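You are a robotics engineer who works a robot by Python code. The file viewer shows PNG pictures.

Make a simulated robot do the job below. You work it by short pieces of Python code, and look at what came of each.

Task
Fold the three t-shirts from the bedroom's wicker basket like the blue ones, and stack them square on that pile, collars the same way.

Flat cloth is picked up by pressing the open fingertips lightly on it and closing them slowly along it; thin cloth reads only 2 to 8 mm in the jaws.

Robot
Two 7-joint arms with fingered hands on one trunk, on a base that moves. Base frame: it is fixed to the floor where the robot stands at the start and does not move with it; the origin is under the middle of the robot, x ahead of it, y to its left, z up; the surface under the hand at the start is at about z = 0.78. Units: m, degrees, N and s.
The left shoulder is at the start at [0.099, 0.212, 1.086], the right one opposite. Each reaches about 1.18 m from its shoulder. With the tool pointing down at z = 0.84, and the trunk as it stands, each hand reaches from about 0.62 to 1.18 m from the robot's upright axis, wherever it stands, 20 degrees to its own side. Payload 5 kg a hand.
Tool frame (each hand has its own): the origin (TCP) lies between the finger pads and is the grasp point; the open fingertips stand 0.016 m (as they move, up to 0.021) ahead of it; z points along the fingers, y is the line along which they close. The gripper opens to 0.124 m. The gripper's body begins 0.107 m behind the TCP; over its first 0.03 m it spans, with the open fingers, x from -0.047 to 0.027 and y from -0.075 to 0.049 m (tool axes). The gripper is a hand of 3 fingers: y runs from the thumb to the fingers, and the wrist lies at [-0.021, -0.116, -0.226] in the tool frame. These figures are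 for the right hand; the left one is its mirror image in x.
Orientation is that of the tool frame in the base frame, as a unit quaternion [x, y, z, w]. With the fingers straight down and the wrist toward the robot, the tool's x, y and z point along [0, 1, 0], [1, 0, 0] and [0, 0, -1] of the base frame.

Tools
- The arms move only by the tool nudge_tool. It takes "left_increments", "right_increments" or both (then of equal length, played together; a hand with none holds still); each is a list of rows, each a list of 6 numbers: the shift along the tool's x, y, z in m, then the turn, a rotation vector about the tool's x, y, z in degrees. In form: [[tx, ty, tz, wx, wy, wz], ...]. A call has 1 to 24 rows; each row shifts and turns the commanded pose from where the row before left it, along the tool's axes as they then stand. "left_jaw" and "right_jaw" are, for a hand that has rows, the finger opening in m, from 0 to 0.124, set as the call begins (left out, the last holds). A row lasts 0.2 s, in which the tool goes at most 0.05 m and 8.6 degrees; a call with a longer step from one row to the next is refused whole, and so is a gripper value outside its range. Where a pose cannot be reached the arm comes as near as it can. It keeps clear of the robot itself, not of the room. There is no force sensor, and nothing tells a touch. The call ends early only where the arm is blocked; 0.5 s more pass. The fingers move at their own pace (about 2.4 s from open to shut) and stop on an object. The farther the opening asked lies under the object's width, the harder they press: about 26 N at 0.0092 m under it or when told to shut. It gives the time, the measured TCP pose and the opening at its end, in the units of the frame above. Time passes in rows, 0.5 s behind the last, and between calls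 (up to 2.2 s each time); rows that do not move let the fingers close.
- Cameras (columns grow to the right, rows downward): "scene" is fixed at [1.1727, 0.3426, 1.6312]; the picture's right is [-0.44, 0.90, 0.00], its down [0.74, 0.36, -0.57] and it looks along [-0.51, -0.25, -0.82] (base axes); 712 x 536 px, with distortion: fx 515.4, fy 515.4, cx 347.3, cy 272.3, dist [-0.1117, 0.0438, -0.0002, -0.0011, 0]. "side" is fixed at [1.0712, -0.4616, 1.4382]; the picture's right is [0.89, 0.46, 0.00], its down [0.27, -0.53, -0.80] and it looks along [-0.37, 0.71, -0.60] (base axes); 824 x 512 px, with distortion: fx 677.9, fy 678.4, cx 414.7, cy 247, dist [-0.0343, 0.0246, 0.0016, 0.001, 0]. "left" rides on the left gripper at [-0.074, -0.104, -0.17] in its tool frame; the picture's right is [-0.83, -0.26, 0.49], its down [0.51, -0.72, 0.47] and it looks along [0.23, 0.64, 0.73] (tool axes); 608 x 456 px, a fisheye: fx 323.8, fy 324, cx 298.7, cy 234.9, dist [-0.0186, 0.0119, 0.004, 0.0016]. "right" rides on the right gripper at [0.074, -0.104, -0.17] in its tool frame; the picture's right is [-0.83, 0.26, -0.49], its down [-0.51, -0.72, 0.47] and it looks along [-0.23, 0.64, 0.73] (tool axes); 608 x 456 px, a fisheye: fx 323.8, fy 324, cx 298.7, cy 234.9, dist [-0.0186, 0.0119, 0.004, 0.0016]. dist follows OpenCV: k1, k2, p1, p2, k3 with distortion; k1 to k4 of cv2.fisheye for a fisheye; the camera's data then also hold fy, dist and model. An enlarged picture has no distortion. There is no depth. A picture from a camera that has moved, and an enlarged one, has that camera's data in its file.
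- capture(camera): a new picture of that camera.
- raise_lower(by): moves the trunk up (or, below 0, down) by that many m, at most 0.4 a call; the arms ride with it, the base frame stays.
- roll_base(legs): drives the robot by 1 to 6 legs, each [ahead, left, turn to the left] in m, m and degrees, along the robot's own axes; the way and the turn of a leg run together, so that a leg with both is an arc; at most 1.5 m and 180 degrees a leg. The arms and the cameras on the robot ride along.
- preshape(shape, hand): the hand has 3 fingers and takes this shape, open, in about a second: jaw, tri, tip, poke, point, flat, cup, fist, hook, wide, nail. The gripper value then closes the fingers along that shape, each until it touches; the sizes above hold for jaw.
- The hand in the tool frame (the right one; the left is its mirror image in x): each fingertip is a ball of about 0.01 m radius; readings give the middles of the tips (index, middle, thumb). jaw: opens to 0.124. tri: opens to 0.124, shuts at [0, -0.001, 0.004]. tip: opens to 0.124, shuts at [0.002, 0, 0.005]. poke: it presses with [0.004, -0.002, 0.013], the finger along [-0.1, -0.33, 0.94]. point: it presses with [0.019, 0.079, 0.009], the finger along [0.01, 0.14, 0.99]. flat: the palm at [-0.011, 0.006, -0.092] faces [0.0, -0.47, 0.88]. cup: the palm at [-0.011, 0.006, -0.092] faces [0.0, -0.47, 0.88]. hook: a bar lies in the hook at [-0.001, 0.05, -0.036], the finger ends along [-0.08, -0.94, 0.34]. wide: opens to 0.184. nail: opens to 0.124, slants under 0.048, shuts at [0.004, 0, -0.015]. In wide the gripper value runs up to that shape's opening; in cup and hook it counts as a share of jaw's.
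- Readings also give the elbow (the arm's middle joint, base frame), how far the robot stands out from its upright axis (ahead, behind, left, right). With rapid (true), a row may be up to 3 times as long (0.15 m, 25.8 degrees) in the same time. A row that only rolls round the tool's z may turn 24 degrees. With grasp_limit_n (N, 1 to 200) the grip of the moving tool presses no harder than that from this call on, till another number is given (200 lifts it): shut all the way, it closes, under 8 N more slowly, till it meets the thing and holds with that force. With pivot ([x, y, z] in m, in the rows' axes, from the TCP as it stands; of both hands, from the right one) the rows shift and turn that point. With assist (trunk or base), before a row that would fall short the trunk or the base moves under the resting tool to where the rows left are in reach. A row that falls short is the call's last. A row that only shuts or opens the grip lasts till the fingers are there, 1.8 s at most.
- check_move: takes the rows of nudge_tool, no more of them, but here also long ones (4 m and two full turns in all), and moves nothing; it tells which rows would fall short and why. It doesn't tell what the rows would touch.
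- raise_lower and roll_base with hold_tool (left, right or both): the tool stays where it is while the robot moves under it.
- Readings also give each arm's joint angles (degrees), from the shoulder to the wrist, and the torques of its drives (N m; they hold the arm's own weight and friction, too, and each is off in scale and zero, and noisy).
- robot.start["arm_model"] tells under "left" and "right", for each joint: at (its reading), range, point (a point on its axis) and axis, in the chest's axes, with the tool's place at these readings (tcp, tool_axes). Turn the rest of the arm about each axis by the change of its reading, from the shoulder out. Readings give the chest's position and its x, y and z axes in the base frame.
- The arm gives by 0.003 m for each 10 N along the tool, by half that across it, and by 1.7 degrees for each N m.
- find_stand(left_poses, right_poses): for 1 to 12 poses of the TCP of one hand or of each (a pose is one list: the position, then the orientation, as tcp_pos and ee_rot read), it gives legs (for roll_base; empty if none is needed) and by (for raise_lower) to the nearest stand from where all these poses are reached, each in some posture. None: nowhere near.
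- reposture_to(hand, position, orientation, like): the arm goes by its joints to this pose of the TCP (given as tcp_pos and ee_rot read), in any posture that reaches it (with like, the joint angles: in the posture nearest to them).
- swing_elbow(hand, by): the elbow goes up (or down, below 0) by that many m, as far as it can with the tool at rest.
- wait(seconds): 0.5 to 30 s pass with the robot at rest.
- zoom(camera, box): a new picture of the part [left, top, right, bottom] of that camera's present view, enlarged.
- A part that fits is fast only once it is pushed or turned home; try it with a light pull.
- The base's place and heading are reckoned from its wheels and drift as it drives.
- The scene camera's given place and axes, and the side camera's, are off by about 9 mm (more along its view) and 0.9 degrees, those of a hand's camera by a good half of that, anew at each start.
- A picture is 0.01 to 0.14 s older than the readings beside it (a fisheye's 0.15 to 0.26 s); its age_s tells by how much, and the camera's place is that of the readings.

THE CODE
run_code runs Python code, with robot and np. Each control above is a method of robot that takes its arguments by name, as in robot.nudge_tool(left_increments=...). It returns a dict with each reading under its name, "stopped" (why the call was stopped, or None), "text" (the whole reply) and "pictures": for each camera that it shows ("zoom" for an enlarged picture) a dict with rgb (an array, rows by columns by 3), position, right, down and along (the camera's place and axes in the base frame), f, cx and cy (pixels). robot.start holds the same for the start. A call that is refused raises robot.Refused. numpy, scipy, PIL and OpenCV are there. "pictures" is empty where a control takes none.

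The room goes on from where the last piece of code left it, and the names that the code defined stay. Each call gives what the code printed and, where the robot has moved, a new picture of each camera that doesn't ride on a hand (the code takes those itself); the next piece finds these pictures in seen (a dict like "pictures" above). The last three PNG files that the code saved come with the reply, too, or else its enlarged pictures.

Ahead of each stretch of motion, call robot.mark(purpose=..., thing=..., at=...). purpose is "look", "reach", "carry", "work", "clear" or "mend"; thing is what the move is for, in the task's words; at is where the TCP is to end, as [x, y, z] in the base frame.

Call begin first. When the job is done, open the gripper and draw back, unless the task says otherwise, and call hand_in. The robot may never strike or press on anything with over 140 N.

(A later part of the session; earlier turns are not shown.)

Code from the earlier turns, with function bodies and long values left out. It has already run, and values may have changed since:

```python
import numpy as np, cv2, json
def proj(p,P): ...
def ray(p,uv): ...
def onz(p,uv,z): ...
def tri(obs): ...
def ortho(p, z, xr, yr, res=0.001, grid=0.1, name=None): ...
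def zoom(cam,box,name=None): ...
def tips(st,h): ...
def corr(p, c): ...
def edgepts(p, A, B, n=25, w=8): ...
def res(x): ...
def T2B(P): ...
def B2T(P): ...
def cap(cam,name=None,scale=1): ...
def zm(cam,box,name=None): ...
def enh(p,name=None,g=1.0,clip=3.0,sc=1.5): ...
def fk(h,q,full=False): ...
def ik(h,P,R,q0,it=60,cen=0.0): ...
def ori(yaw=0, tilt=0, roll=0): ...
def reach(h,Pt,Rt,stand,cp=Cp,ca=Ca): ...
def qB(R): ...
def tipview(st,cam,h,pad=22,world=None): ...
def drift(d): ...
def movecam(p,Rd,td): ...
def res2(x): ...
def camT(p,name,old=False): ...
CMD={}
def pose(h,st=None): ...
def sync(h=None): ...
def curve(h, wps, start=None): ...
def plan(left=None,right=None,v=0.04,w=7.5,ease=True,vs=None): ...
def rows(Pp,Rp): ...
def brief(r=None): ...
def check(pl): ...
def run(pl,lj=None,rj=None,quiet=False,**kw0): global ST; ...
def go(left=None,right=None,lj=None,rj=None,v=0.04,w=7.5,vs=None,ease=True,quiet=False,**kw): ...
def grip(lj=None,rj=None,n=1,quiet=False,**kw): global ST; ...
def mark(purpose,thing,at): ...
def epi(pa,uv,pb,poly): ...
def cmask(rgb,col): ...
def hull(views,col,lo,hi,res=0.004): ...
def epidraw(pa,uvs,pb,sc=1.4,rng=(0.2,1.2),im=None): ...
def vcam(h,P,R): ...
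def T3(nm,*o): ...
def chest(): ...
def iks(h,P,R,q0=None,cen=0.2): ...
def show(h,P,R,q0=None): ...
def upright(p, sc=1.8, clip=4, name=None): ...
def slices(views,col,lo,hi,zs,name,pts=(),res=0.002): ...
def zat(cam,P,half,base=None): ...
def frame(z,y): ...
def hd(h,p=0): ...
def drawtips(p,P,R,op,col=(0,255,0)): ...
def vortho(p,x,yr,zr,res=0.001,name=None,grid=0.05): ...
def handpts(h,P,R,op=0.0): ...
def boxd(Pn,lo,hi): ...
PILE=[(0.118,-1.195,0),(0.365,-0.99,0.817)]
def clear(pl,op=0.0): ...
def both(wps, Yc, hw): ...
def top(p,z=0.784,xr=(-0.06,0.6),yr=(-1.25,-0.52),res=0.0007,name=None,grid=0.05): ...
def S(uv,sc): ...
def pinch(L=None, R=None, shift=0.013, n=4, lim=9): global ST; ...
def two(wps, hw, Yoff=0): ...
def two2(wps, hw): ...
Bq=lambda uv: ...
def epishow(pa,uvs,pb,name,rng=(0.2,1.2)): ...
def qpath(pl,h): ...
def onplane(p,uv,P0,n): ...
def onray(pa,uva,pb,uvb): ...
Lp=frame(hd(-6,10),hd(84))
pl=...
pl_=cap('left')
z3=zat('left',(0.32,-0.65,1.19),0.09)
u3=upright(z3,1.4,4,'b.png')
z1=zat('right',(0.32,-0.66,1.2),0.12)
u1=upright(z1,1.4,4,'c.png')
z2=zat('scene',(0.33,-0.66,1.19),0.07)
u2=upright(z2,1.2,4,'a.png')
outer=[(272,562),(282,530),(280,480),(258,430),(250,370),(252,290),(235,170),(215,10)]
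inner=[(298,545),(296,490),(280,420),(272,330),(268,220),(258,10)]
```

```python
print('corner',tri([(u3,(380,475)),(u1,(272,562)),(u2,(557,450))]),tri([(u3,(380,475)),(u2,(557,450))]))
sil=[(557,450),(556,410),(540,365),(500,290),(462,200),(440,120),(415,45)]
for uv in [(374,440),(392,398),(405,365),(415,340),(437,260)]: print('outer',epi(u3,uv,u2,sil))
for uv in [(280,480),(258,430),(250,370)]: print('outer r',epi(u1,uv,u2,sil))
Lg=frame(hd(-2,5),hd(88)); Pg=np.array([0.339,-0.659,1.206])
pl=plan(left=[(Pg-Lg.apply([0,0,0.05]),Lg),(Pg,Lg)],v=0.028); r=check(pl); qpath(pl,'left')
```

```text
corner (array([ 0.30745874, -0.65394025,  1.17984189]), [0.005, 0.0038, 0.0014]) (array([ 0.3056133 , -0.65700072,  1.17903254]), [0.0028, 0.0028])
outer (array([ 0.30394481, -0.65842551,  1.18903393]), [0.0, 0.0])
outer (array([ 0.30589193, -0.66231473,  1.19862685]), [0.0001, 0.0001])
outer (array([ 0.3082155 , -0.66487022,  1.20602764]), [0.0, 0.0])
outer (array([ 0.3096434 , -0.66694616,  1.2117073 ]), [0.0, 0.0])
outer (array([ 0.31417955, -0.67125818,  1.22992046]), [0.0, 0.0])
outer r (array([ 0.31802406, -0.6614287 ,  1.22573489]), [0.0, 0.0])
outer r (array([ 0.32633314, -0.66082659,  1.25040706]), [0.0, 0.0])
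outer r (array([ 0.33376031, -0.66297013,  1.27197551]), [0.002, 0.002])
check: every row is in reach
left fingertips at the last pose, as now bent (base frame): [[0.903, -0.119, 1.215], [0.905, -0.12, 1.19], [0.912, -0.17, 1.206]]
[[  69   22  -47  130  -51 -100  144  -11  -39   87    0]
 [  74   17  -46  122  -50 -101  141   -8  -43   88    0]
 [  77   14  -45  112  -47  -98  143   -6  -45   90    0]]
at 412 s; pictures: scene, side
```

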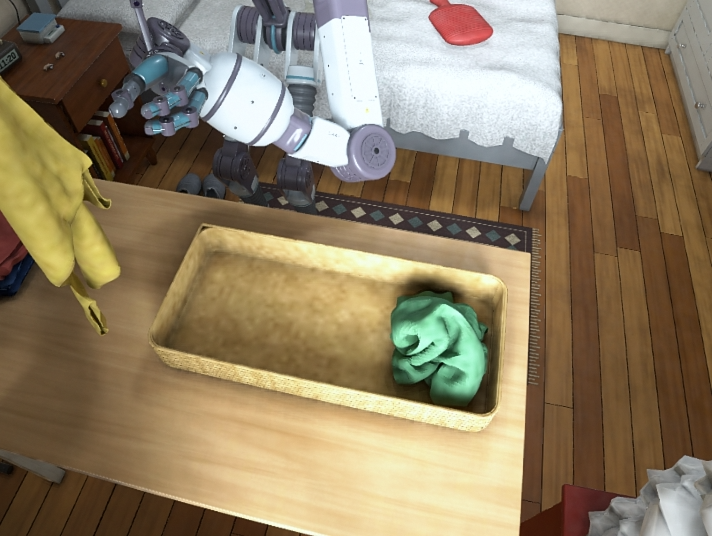

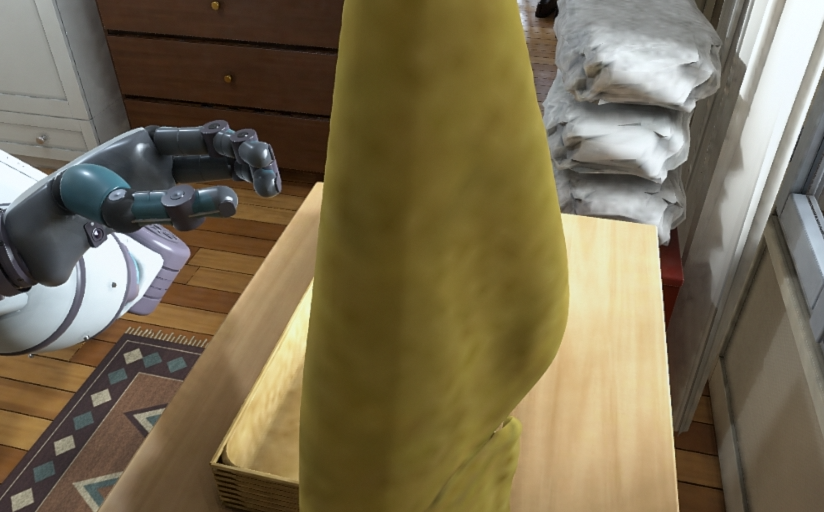

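```python
Pg=np.array([0.328,-0.6645,1.206])
mark('reach','yellow t-shirt second hem corner',Pg)
go(left=[(Pg-Lg.apply([0,0,0.045]),Lg),(Pg,Lg)],lj=0.025,v=0.028)
z3=zat('left',(0.32,-0.665,1.2),0.05); u3=upright(z3,1.3,4,'a.png')
z1=zat('right',(0.32,-0.665,1.2),0.07); u1=upright(z1,1.3,4,'b.png')
z2=zat('scene',(0.33,-0.66,1.19),0.07); u2=upright(z2,1.1,4,'c.png')
```

```text
t=413.2 stop=None
 left p=[ 0.3263 -0.6624  1.2055] err=[-1.7  2.1 -0.5] 0.1deg open=0.0267 q=[ 74  10 -41 112 -51 -95 139] el=[-0.07 -0.48  0.88]
 right p=[ 0.3526 -0.7144  1.4846] err=[-2.4  0.6 -0.4] 0.4deg open=0.0000 q=[ 136   16  -65   89   33 -109  138] el=[ 0.02 -1.06  1.35]
at 415 s; pictures: scene, side, a.png, b.png, c.png
```

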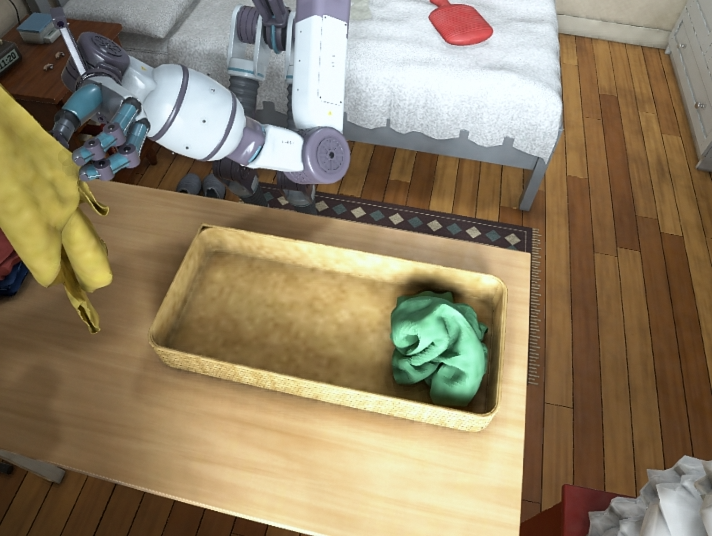

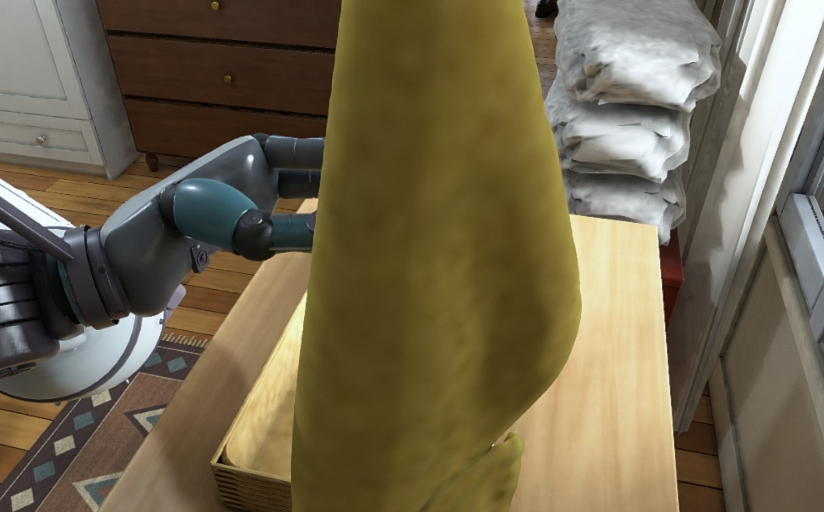

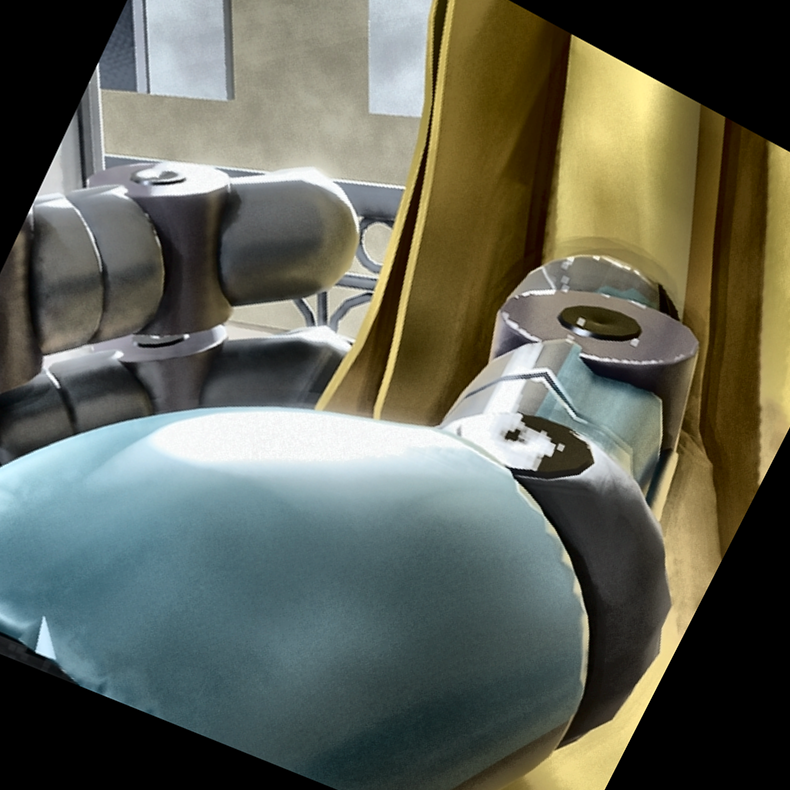

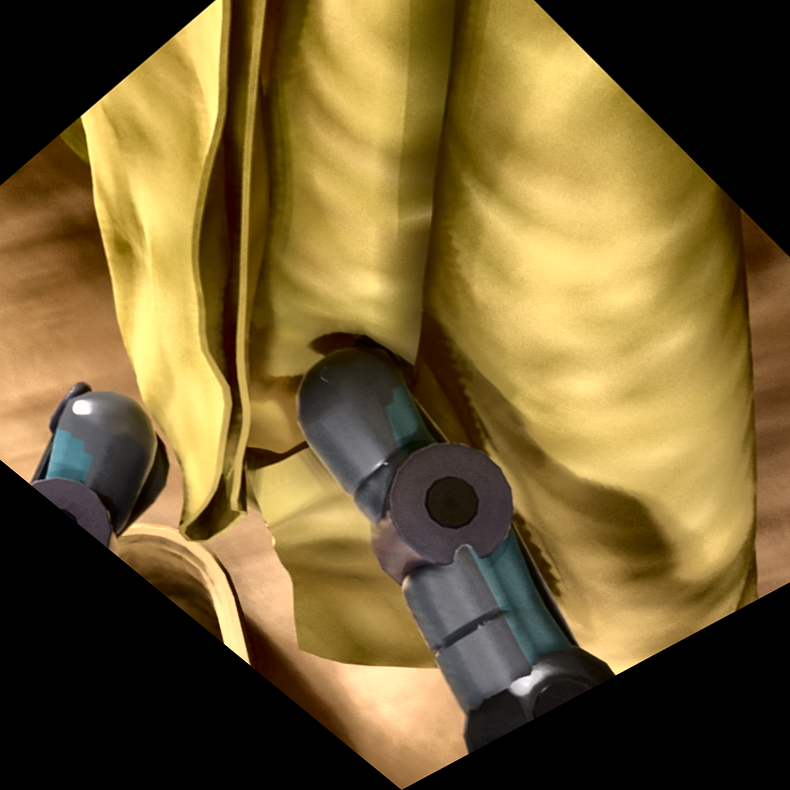

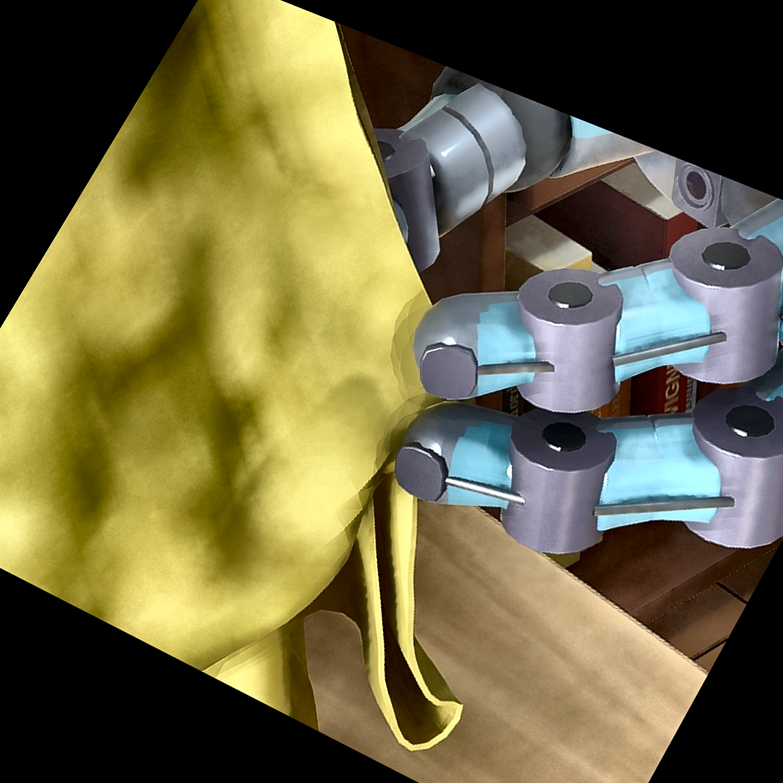

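```python
Pg=np.array([0.3315,-0.6635,1.205])
d=Lg.inv().apply(Pg-CMD['left'][0])
ST=robot.nudge_tool(left_increments=[list(d/2)+[0,0,0]]*2+[[0]*6]*3,left_jaw=0.0,grasp_limit_n=10); CMD['left']=(Pg,Lg); brief()
z3=zat('left',(0.32,-0.665,1.2),0.05); u3=upright(z3,1.3,4,'a.png')
z1=zat('right',(0.32,-0.665,1.2),0.07); u1=upright(z1,1.3,4,'b.png')
z2=zat('scene',(0.33,-0.66,1.19),0.07); u2=upright(z2,1.1,4,'c.png')
```

```text
t=416.4 stop=None
 left p=[ 0.3299 -0.6626  1.2043] err=[-1.6  0.9 -0.7] 0.3deg open=0.0000 q=[ 74  10 -41 112 -51 -94 140] el=[-0.07 -0.47  0.88]
 right p=[ 0.3523 -0.7144  1.4848] err=[-2.7  0.6 -0.2] 0.4deg open=0.0000 q=[ 136   16  -65   89   33 -109  138] el=[ 0.02 -1.06  1.35]
at 418 s; pictures: scene, side, a.png, b.png, c.png
```

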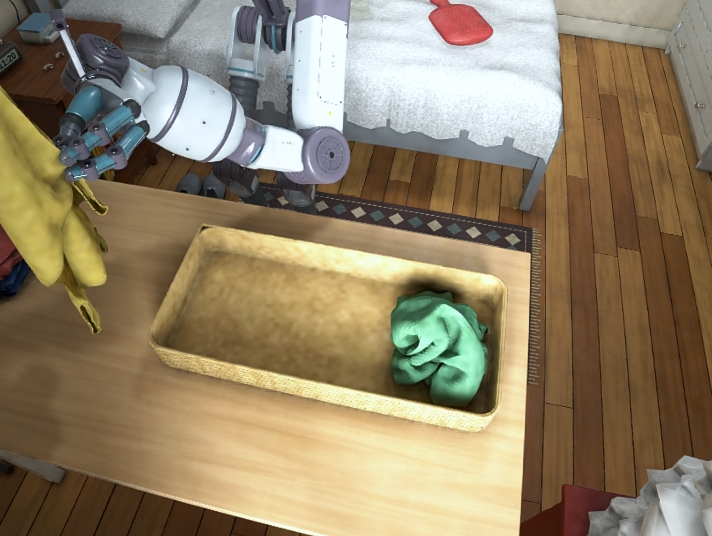

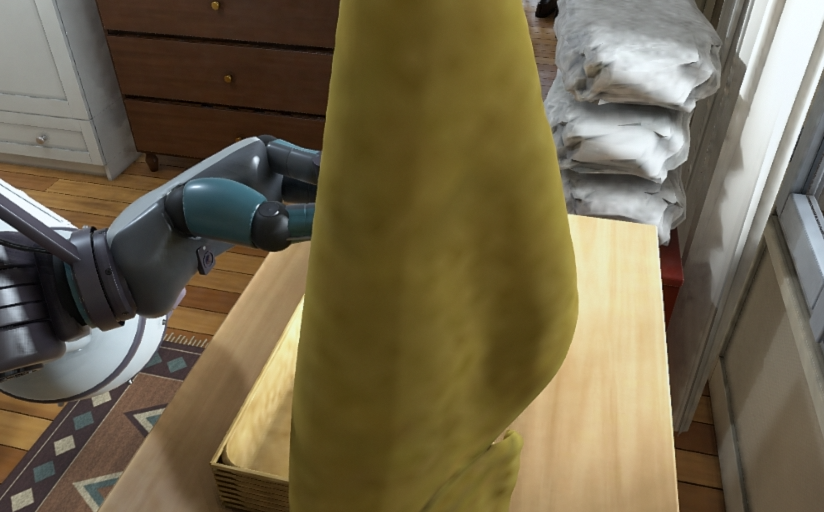

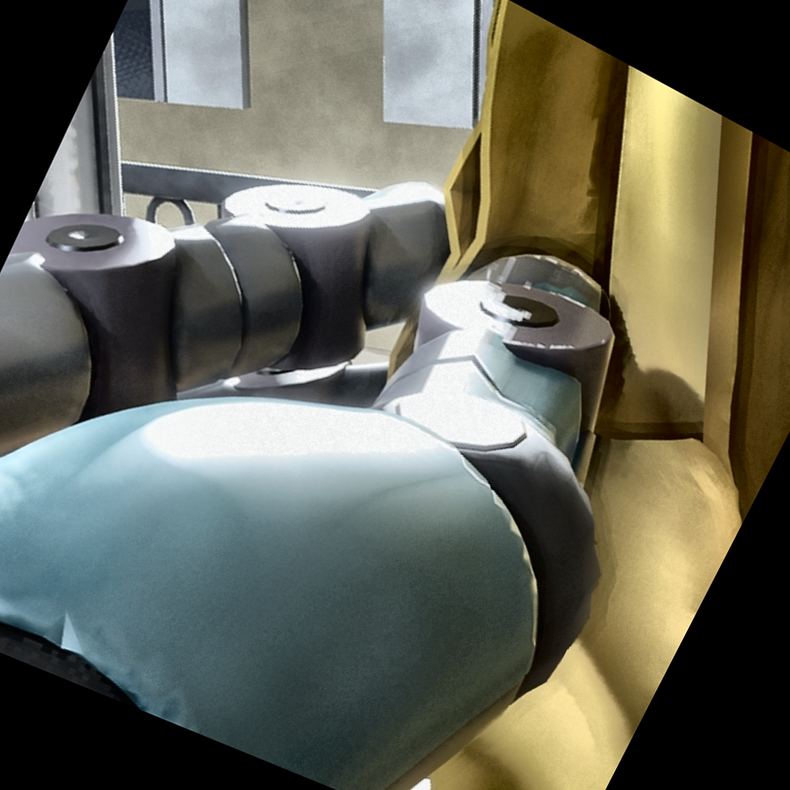

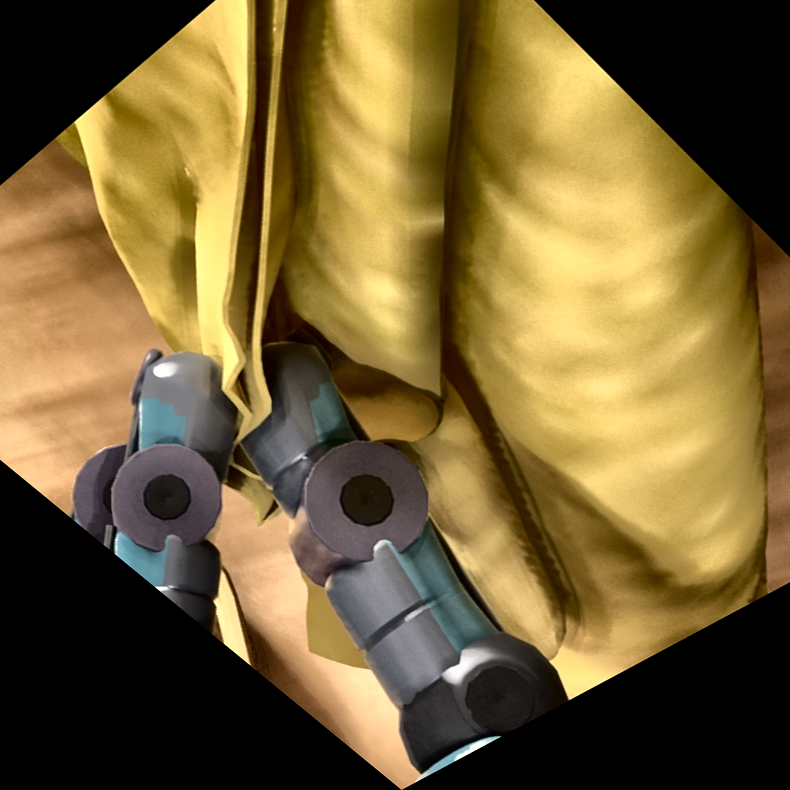

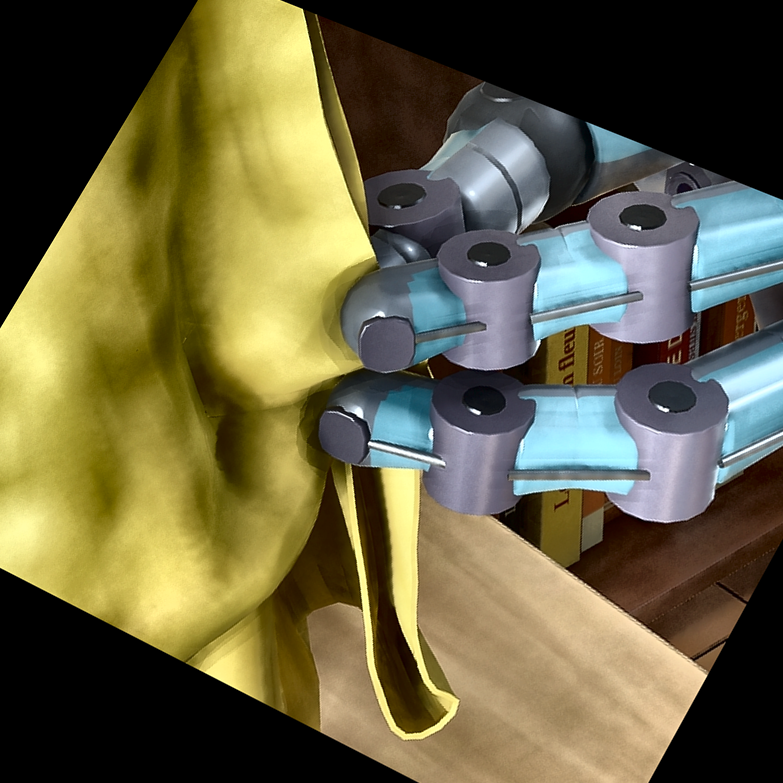

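```python
pl=plan(left=[((0.29,-0.60,1.265),frame(hd(-35,-12),hd(55))),((0.25,-0.575,1.32),ori(22,0,-60)),((0.22,-0.58,1.36),ori(0,0,-45))],
        right=[((0.32,-0.755,1.465),ori(-45,0,58)),((0.27,-0.81,1.415),ori(-22,0,52)),((0.22,-0.85,1.36),ori(0,0,45))],v=0.035,w=6.5)
print(np.linalg.norm(pl['left'][0]-pl['right'][0],axis=1).round(3))
r=check(pl); clear(pl); qpath(pl,'right'); qpath(pl,'left')
```

```text
[0.286 0.282 0.276 0.27  0.265 0.261 0.257 0.254 0.252 0.251 0.251 0.252
 0.253 0.254 0.256 0.259 0.264 0.268 0.27 ]
check: every row is in reach
left fingertips at the last pose, as now bent (base frame): [[0.777, -0.104, 1.361], [0.771, -0.088, 1.345], [0.758, -0.101, 1.357]]
right fingertips at the last pose, as now bent (base frame): [[0.828, -0.353, 1.365], [0.838, -0.365, 1.347], [0.82, -0.36, 1.358]]
left clear: basket 0.270@0 table 0.324 pile 0.341 arm 0.053 ikerr 0.000 end q [101  36 -15 105  75 -99  64]
right clear: basket 0.518@18 table 0.555 pile 0.534 arm 0.363 ikerr 0.000 end q [115  47 -44 107  85 -78  73]
hand-hand 0.156@5
[[ 136   16  -65   89   33 -109  138    3 -106  135    0]
 [ 134   20  -62   94   37 -103  132    2 -110  133    0]
 [ 131   27  -57   99   44  -96  124    1 -115  131    0]
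 [ 128   33  -53  103   53  -90  114   -1 -119  128    0]
 [ 123   39  -49  106   63  -84  103   -3 -124  125    0]
 [ 119   44  -46  106   76  -80   87   -6 -127  122    0]
 [ 115   47  -44  107   85  -78   73   -8 -129  120    0]]
[[ 74  10 -41 112 -51 -94 140  -7 -48  88   0]
 [ 74  17 -34 122 -31 -90 129  -8 -42  89   0]
 [ 76  24 -23 128  -1 -89 117  -8 -36  92   0]
 [ 80  31 -15 127  27 -87 104  -8 -30  96   0]
 [ 86  35 -11 120  51 -89  90  -7 -27 101   0]
 [ 94  36 -13 111  67 -94  75  -5 -26 107   0]
 [101  36 -15 105  75 -99  64  -3 -27 111   0]]
at 418 s; pictures: scene, side
```

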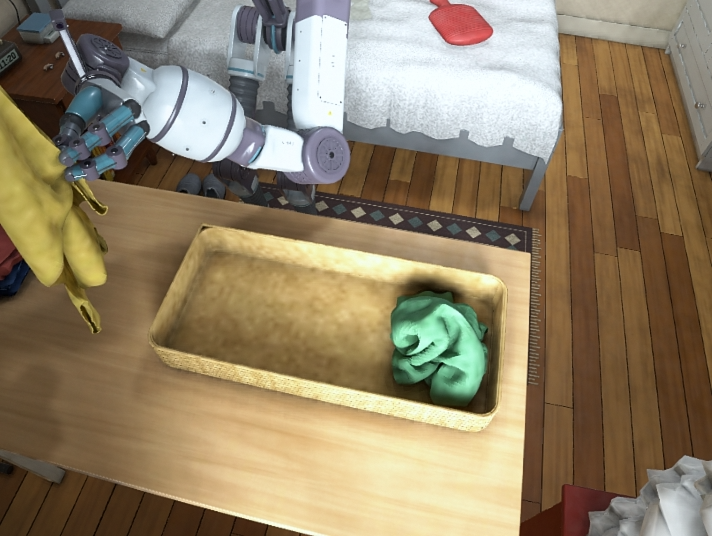

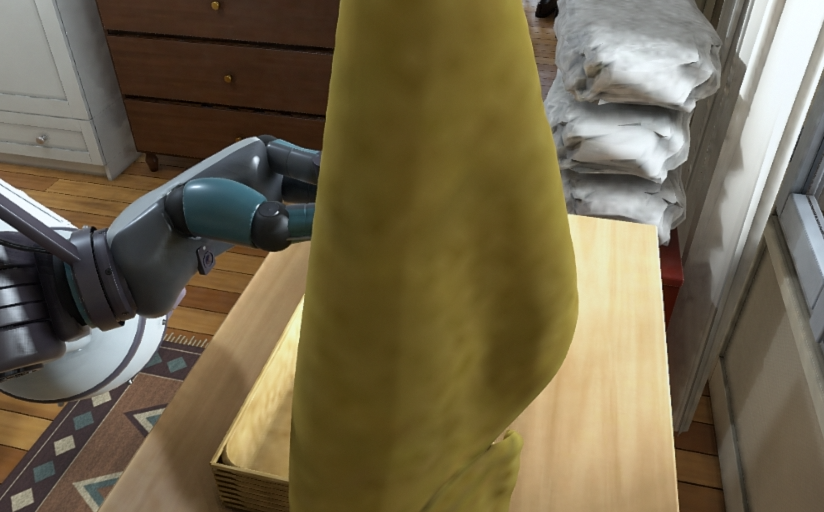

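```python
pl=plan(left=[((0.29,-0.61,1.268),frame(hd(-35,-12),hd(55))),((0.245,-0.60,1.325),ori(22,0,-60)),((0.20,-0.618,1.37),ori(0,0,-45))],
        right=[((0.32,-0.765,1.467),ori(-45,0,58)),((0.265,-0.835,1.42),ori(-22,0,52)),((0.20,-0.892,1.37),ori(0,0,45))],v=0.035,w=6.5)
print(np.linalg.norm(pl['left'][0]-pl['right'][0],axis=1).round(3))
r=check(pl)
if 'every row' in r['text']:
    mark('work','yellow t-shirt',(0.20,-0.618,1.37)); run(pl)
    pl_=cap('left'); pr=cap('right'); ul=upright(pl_,1.5,3,'a.png'); ur=upright(pr,1.5,3,'b.png');
```

```text
[0.286 0.282 0.276 0.27  0.265 0.26  0.256 0.253 0.25  0.249 0.248 0.249
 0.251 0.255 0.259 0.262 0.267 0.271 0.274]
check: every row is in reach
left fingertips at the last pose, as now bent (base frame): [[0.766, -0.145, 1.371], [0.76, -0.129, 1.355], [0.748, -0.142, 1.367]]
right fingertips at the last pose, as now bent (base frame): [[0.818, -0.398, 1.375], [0.828, -0.41, 1.357], [0.81, -0.406, 1.368]]
t=422.1 stop=None
 left p=[ 0.1976 -0.6161  1.3698] err=[-2.4  1.9 -0.2] 0.2deg open=0.0000 q=[103  35 -18 108  76 -99  70] el=[-0.03 -0.27  1.12]
 right p=[ 0.197  -0.8933  1.3722] err=[-3.  -1.3  2.2] 0.4deg open=0.0000 q=[114  51 -40 108  88 -80  72] el=[-0.1  -1.32  1.2 ]
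at 422 s; pictures: scene, side, a.png, b.png
```

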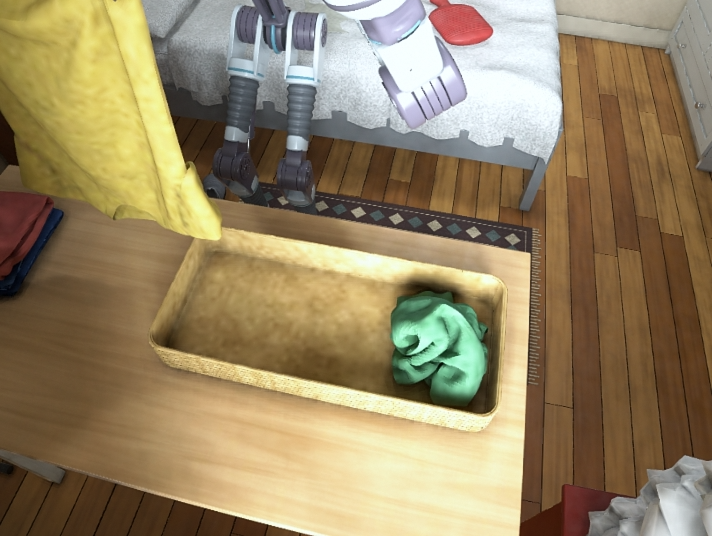

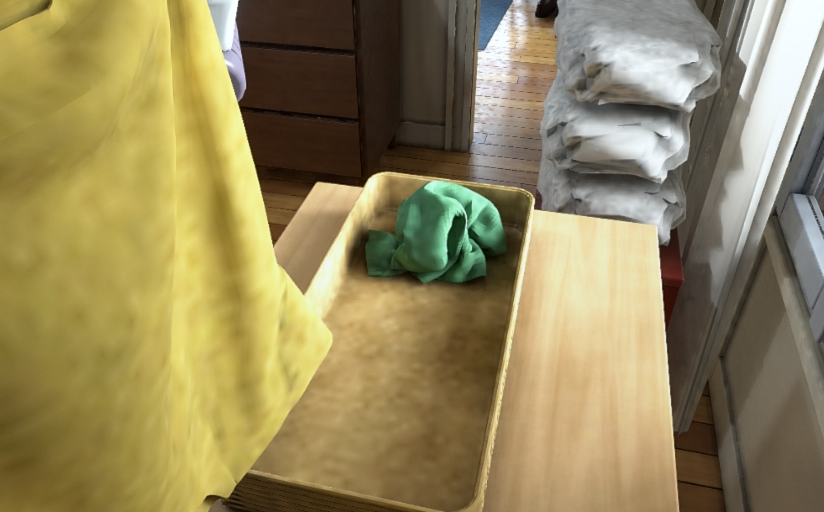

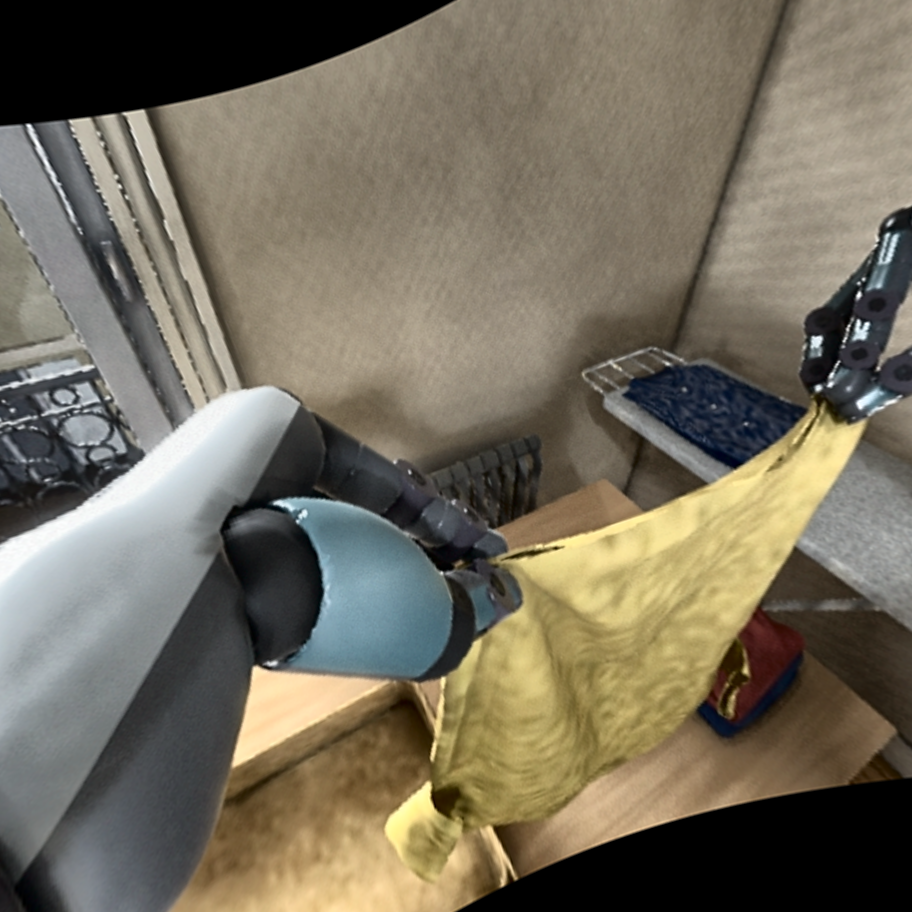

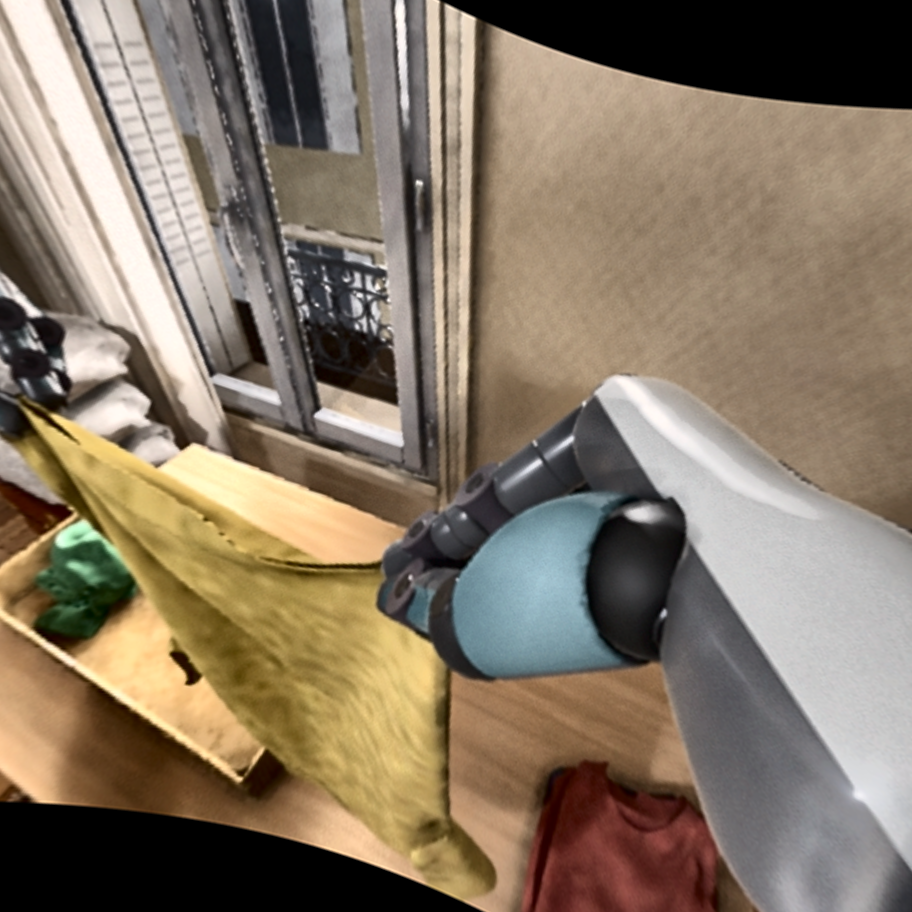

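```python
z2=zm('scene',[0,100,250,270]); u2=upright(z2,1.3,5,'a.png')
z4=zm('side',[60,330,360,512]); enh(z4,'b.png',sc=1.2,clip=5)
z3=zat('left',(0.2,-0.755,0.92),0.2); u3=upright(z3,1.3,4,'c.png')
```

```text
at 427 s; pictures: a.png, b.png, c.png
```

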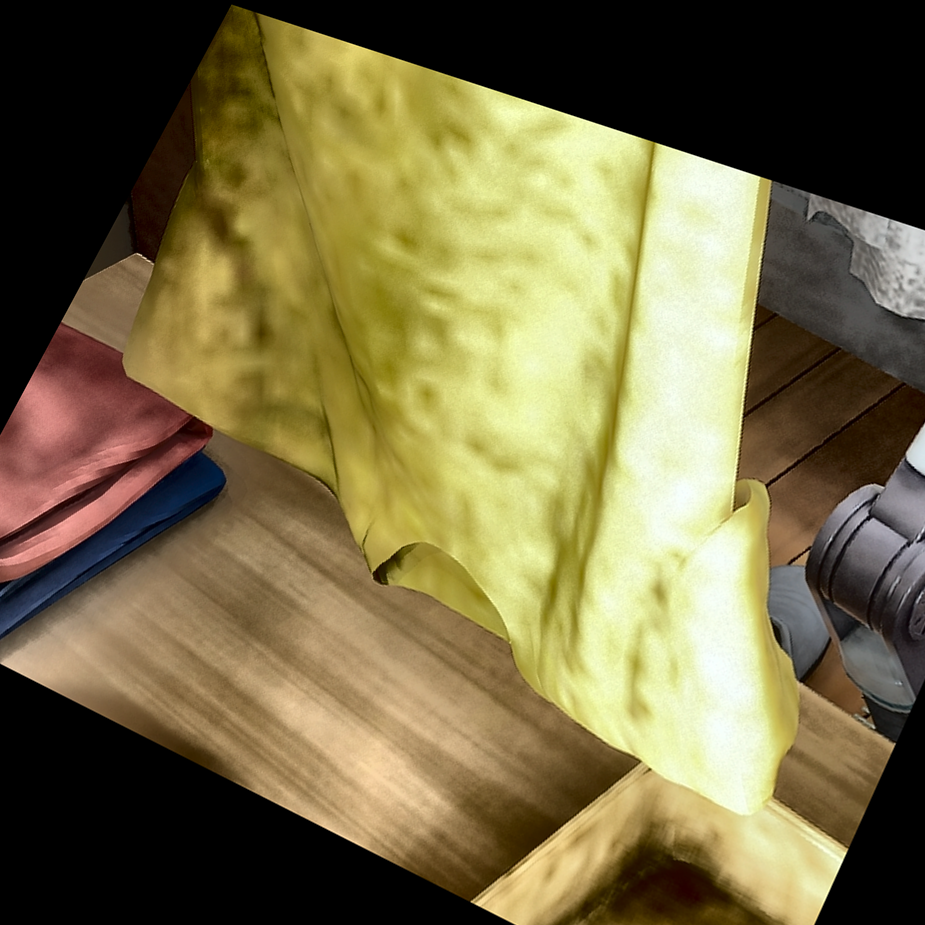

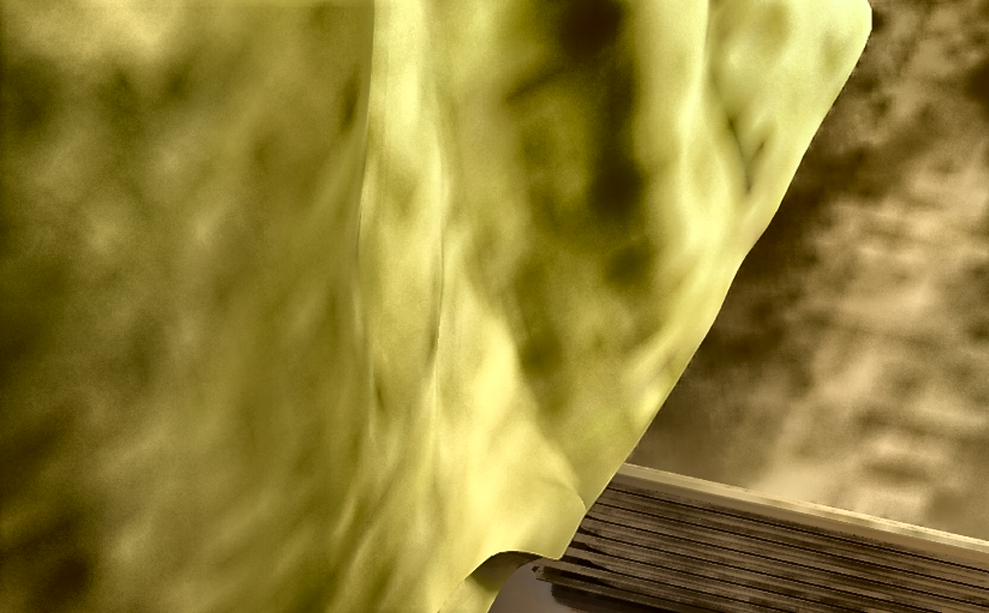

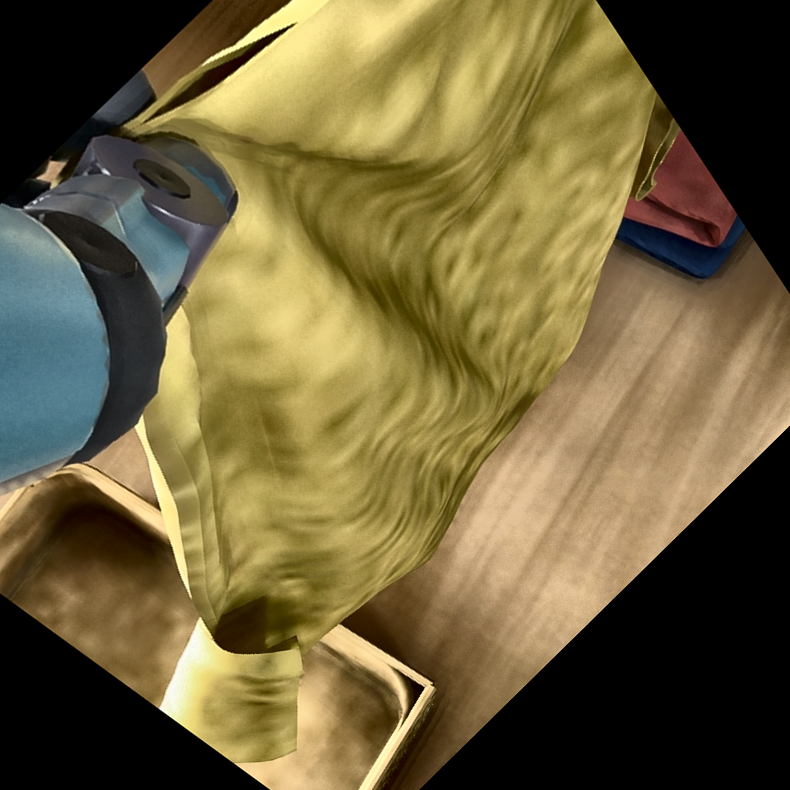

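```python
PILE=((PILE[0][0],PILE[0][1],PILE[0][2]),(PILE[1][0],PILE[1][1],0.852)); print(PILE)
W=both([(0.08,1.37,45,12,0),(-0.045,1.31,48,33,0),(-0.05,1.18,48,36,0),(0.15,1.04,28,15,0),(0.37,0.895,12,0,0),(0.47,0.803,10,0,0)],-0.828,0.14)
pl=plan(**W,vs=[0.032,0.028,0.03,0.035,0.035,0.025]); print(len(pl['left'][0]))
r=check(pl); clear(pl); qpath(pl,'left'); qpath(pl,'right')
```

```text
((0.118, -1.195, 0), (0.365, -0.99, 0.852))
37
check: every row is in reach
left fingertips at the last pose, as now bent (base frame): [[1.045, -0.151, 0.798], [1.037, -0.13, 0.795], [1.027, -0.147, 0.799]]
right fingertips at the last pose, as now bent (base frame): [[1.097, -0.41, 0.803], [1.108, -0.43, 0.797], [1.09, -0.421, 0.8]]
left clear: basket 0.013@31 table 0.005 pile 0.265 arm 0.044 ikerr 0.000 end q [ 82  16 -40  69  30 -68  34]
right clear: basket 0.275@36 table 0.005 pile 0.026 arm 0.146 ikerr 0.000 end q [ 86  32 -50  69  48 -59  30]
hand-hand 0.143@36
[[ 103   35  -18  108   75  -99   70   -3  -27  112    0]
 [ 103   32  -18  115   80 -100   74   -2  -29  112    0]
 [ 102   31  -15  121   88 -101   77   -1  -30  111    0]
 [  95   31   -9  129   99 -100   76   -3  -30  106    0]
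 [  84   30   -6  134  101  -98   68   -6  -30   99    0]
 [  70   31   -5  138   96  -97   59  -12  -30   91    0]
 [  68   32  -11  136   80  -97   55  -14  -29   91    0]
 [  70   32  -19  127   63  -94   49  -13  -30   91    0]
 [  72   30  -27  117   51  -91   45  -11  -31   91    0]
 [  75   26  -33  104   40  -86   43   -9  -34   92    0]
 [  78   22  -38   91   32  -81   42   -6  -38   93    0]
 [  80   18  -39   78   30  -73   37   -5  -41   93    0]
 [  82   16  -40   69   30  -68   34   -3  -43   94    0]]
[[ 114   51  -40  108   89  -80   71  -10 -132  120    0]
 [ 110   59  -34  111  100  -81   64  -16 -136  119    0]
 [ 105   65  -27  115  113  -81   57  -21 -139  118    0]
 [  93   73  -19  122  128  -76   46  -27 -142  117    0]
 [  78   80  -15  126  134  -70   32  -33 -143  117    0]
 [  61   90  -16  130  138  -58   15  -39 -144  122    0]
 [  63   80  -18  130  113  -60   29  -34 -143  115    0]
 [  72   67  -29  123   89  -67   38  -26 -139  108    0]
 [  77   58  -36  114   73  -70   40  -20 -135  104    0]
 [  81   49  -43  103   60  -71   40  -15 -131  102    0]
 [  83   42  -47   91   50  -69   40  -11 -126  100    0]
 [  85   36  -49   78   48  -64   34   -8 -122   99    0]
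 [  86   32  -50   69   48  -59   30   -6 -119   99    0]]
at 429 s; pictures: scene, side
```

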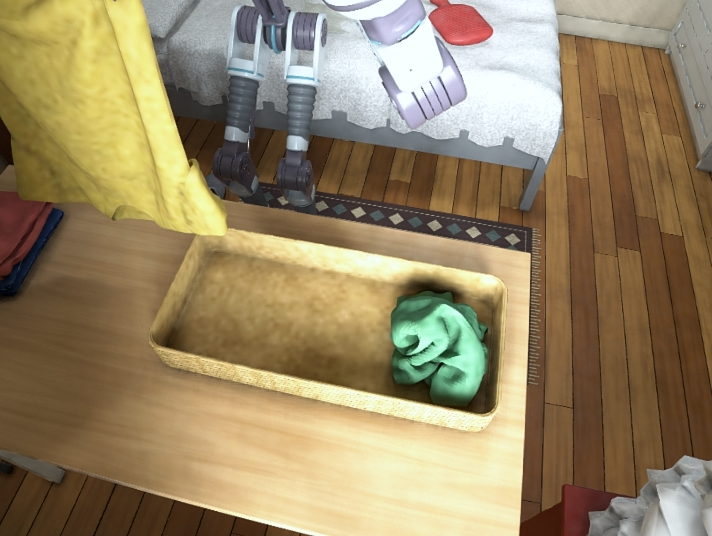

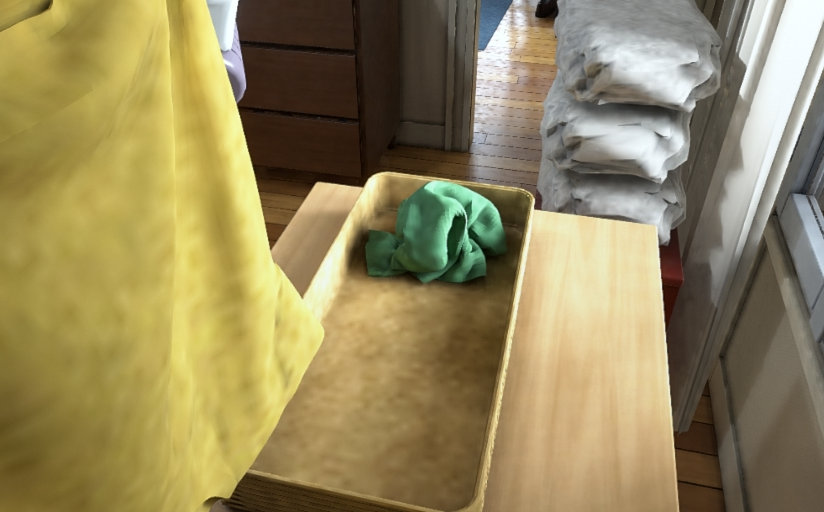

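```python
mark('carry','yellow t-shirt',(0.47,-0.688,0.803))
run(pl)
zs=zm('scene',[0,150,260,430]); top(zs,0.785,(-0.08,0.56),(-1.15,-0.58),name='a.png') if False else None
```

```text
t=437.5 stop=None
 left p=[ 0.4689 -0.69    0.8026] err=[-1.1 -2.  -0.4] 0.3deg open=0.0000 q=[ 83  17 -43  69  32 -67  36] el=[-0.03 -0.42  0.95]
 right p=[ 0.466  -0.9698  0.8055] err=[-4.  -1.8  2.5] 0.5deg open=0.0000 q=[ 87  32 -51  70  48 -60  31] el=[-0.06 -1.19  0.99]
at 438 s; pictures: scene, side, 702_zoom.png
```

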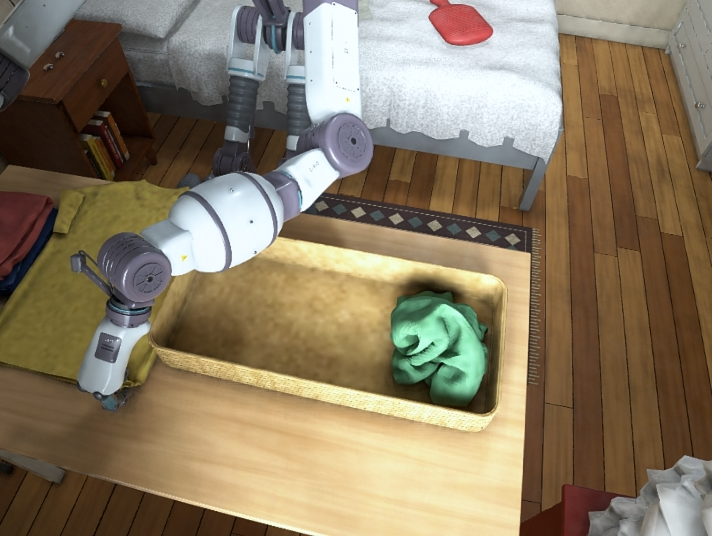

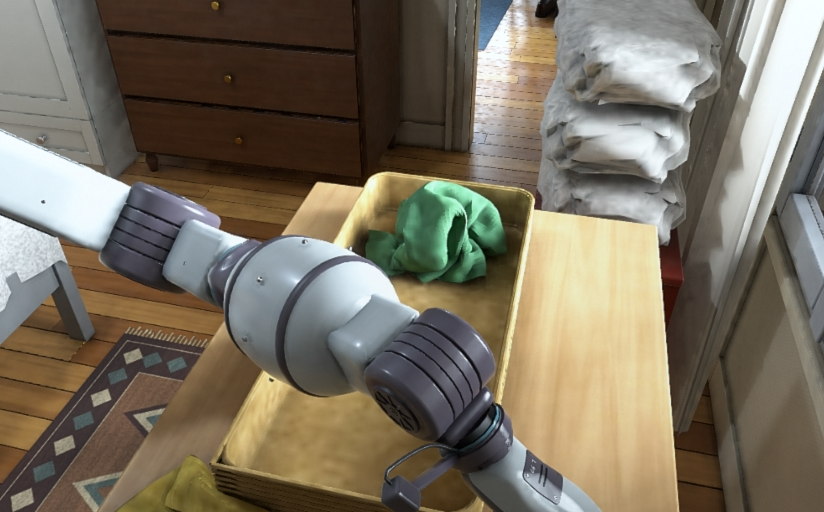

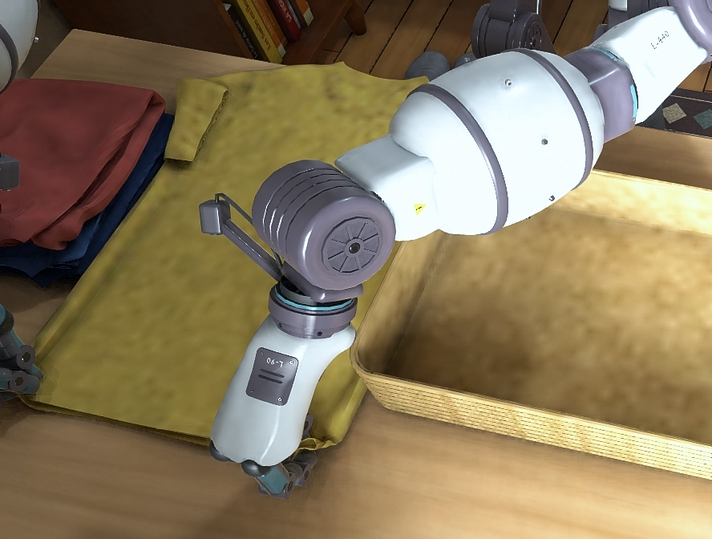

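```python
top(zs,0.785,(-0.08,0.56),(-1.12,-0.56),res=0.0006,name='a.png')
z4=zm('side',[90,420,330,512]); top(z4,0.787,(-0.08,0.25),(-0.85,-0.55),res=0.0004,name='b.png')
pl_=cap('left'); pr=cap('right'); enh(pr,'c.png',sc=1.6)
```

```text
at 438 s; pictures: a.png, b.png, c.png
```

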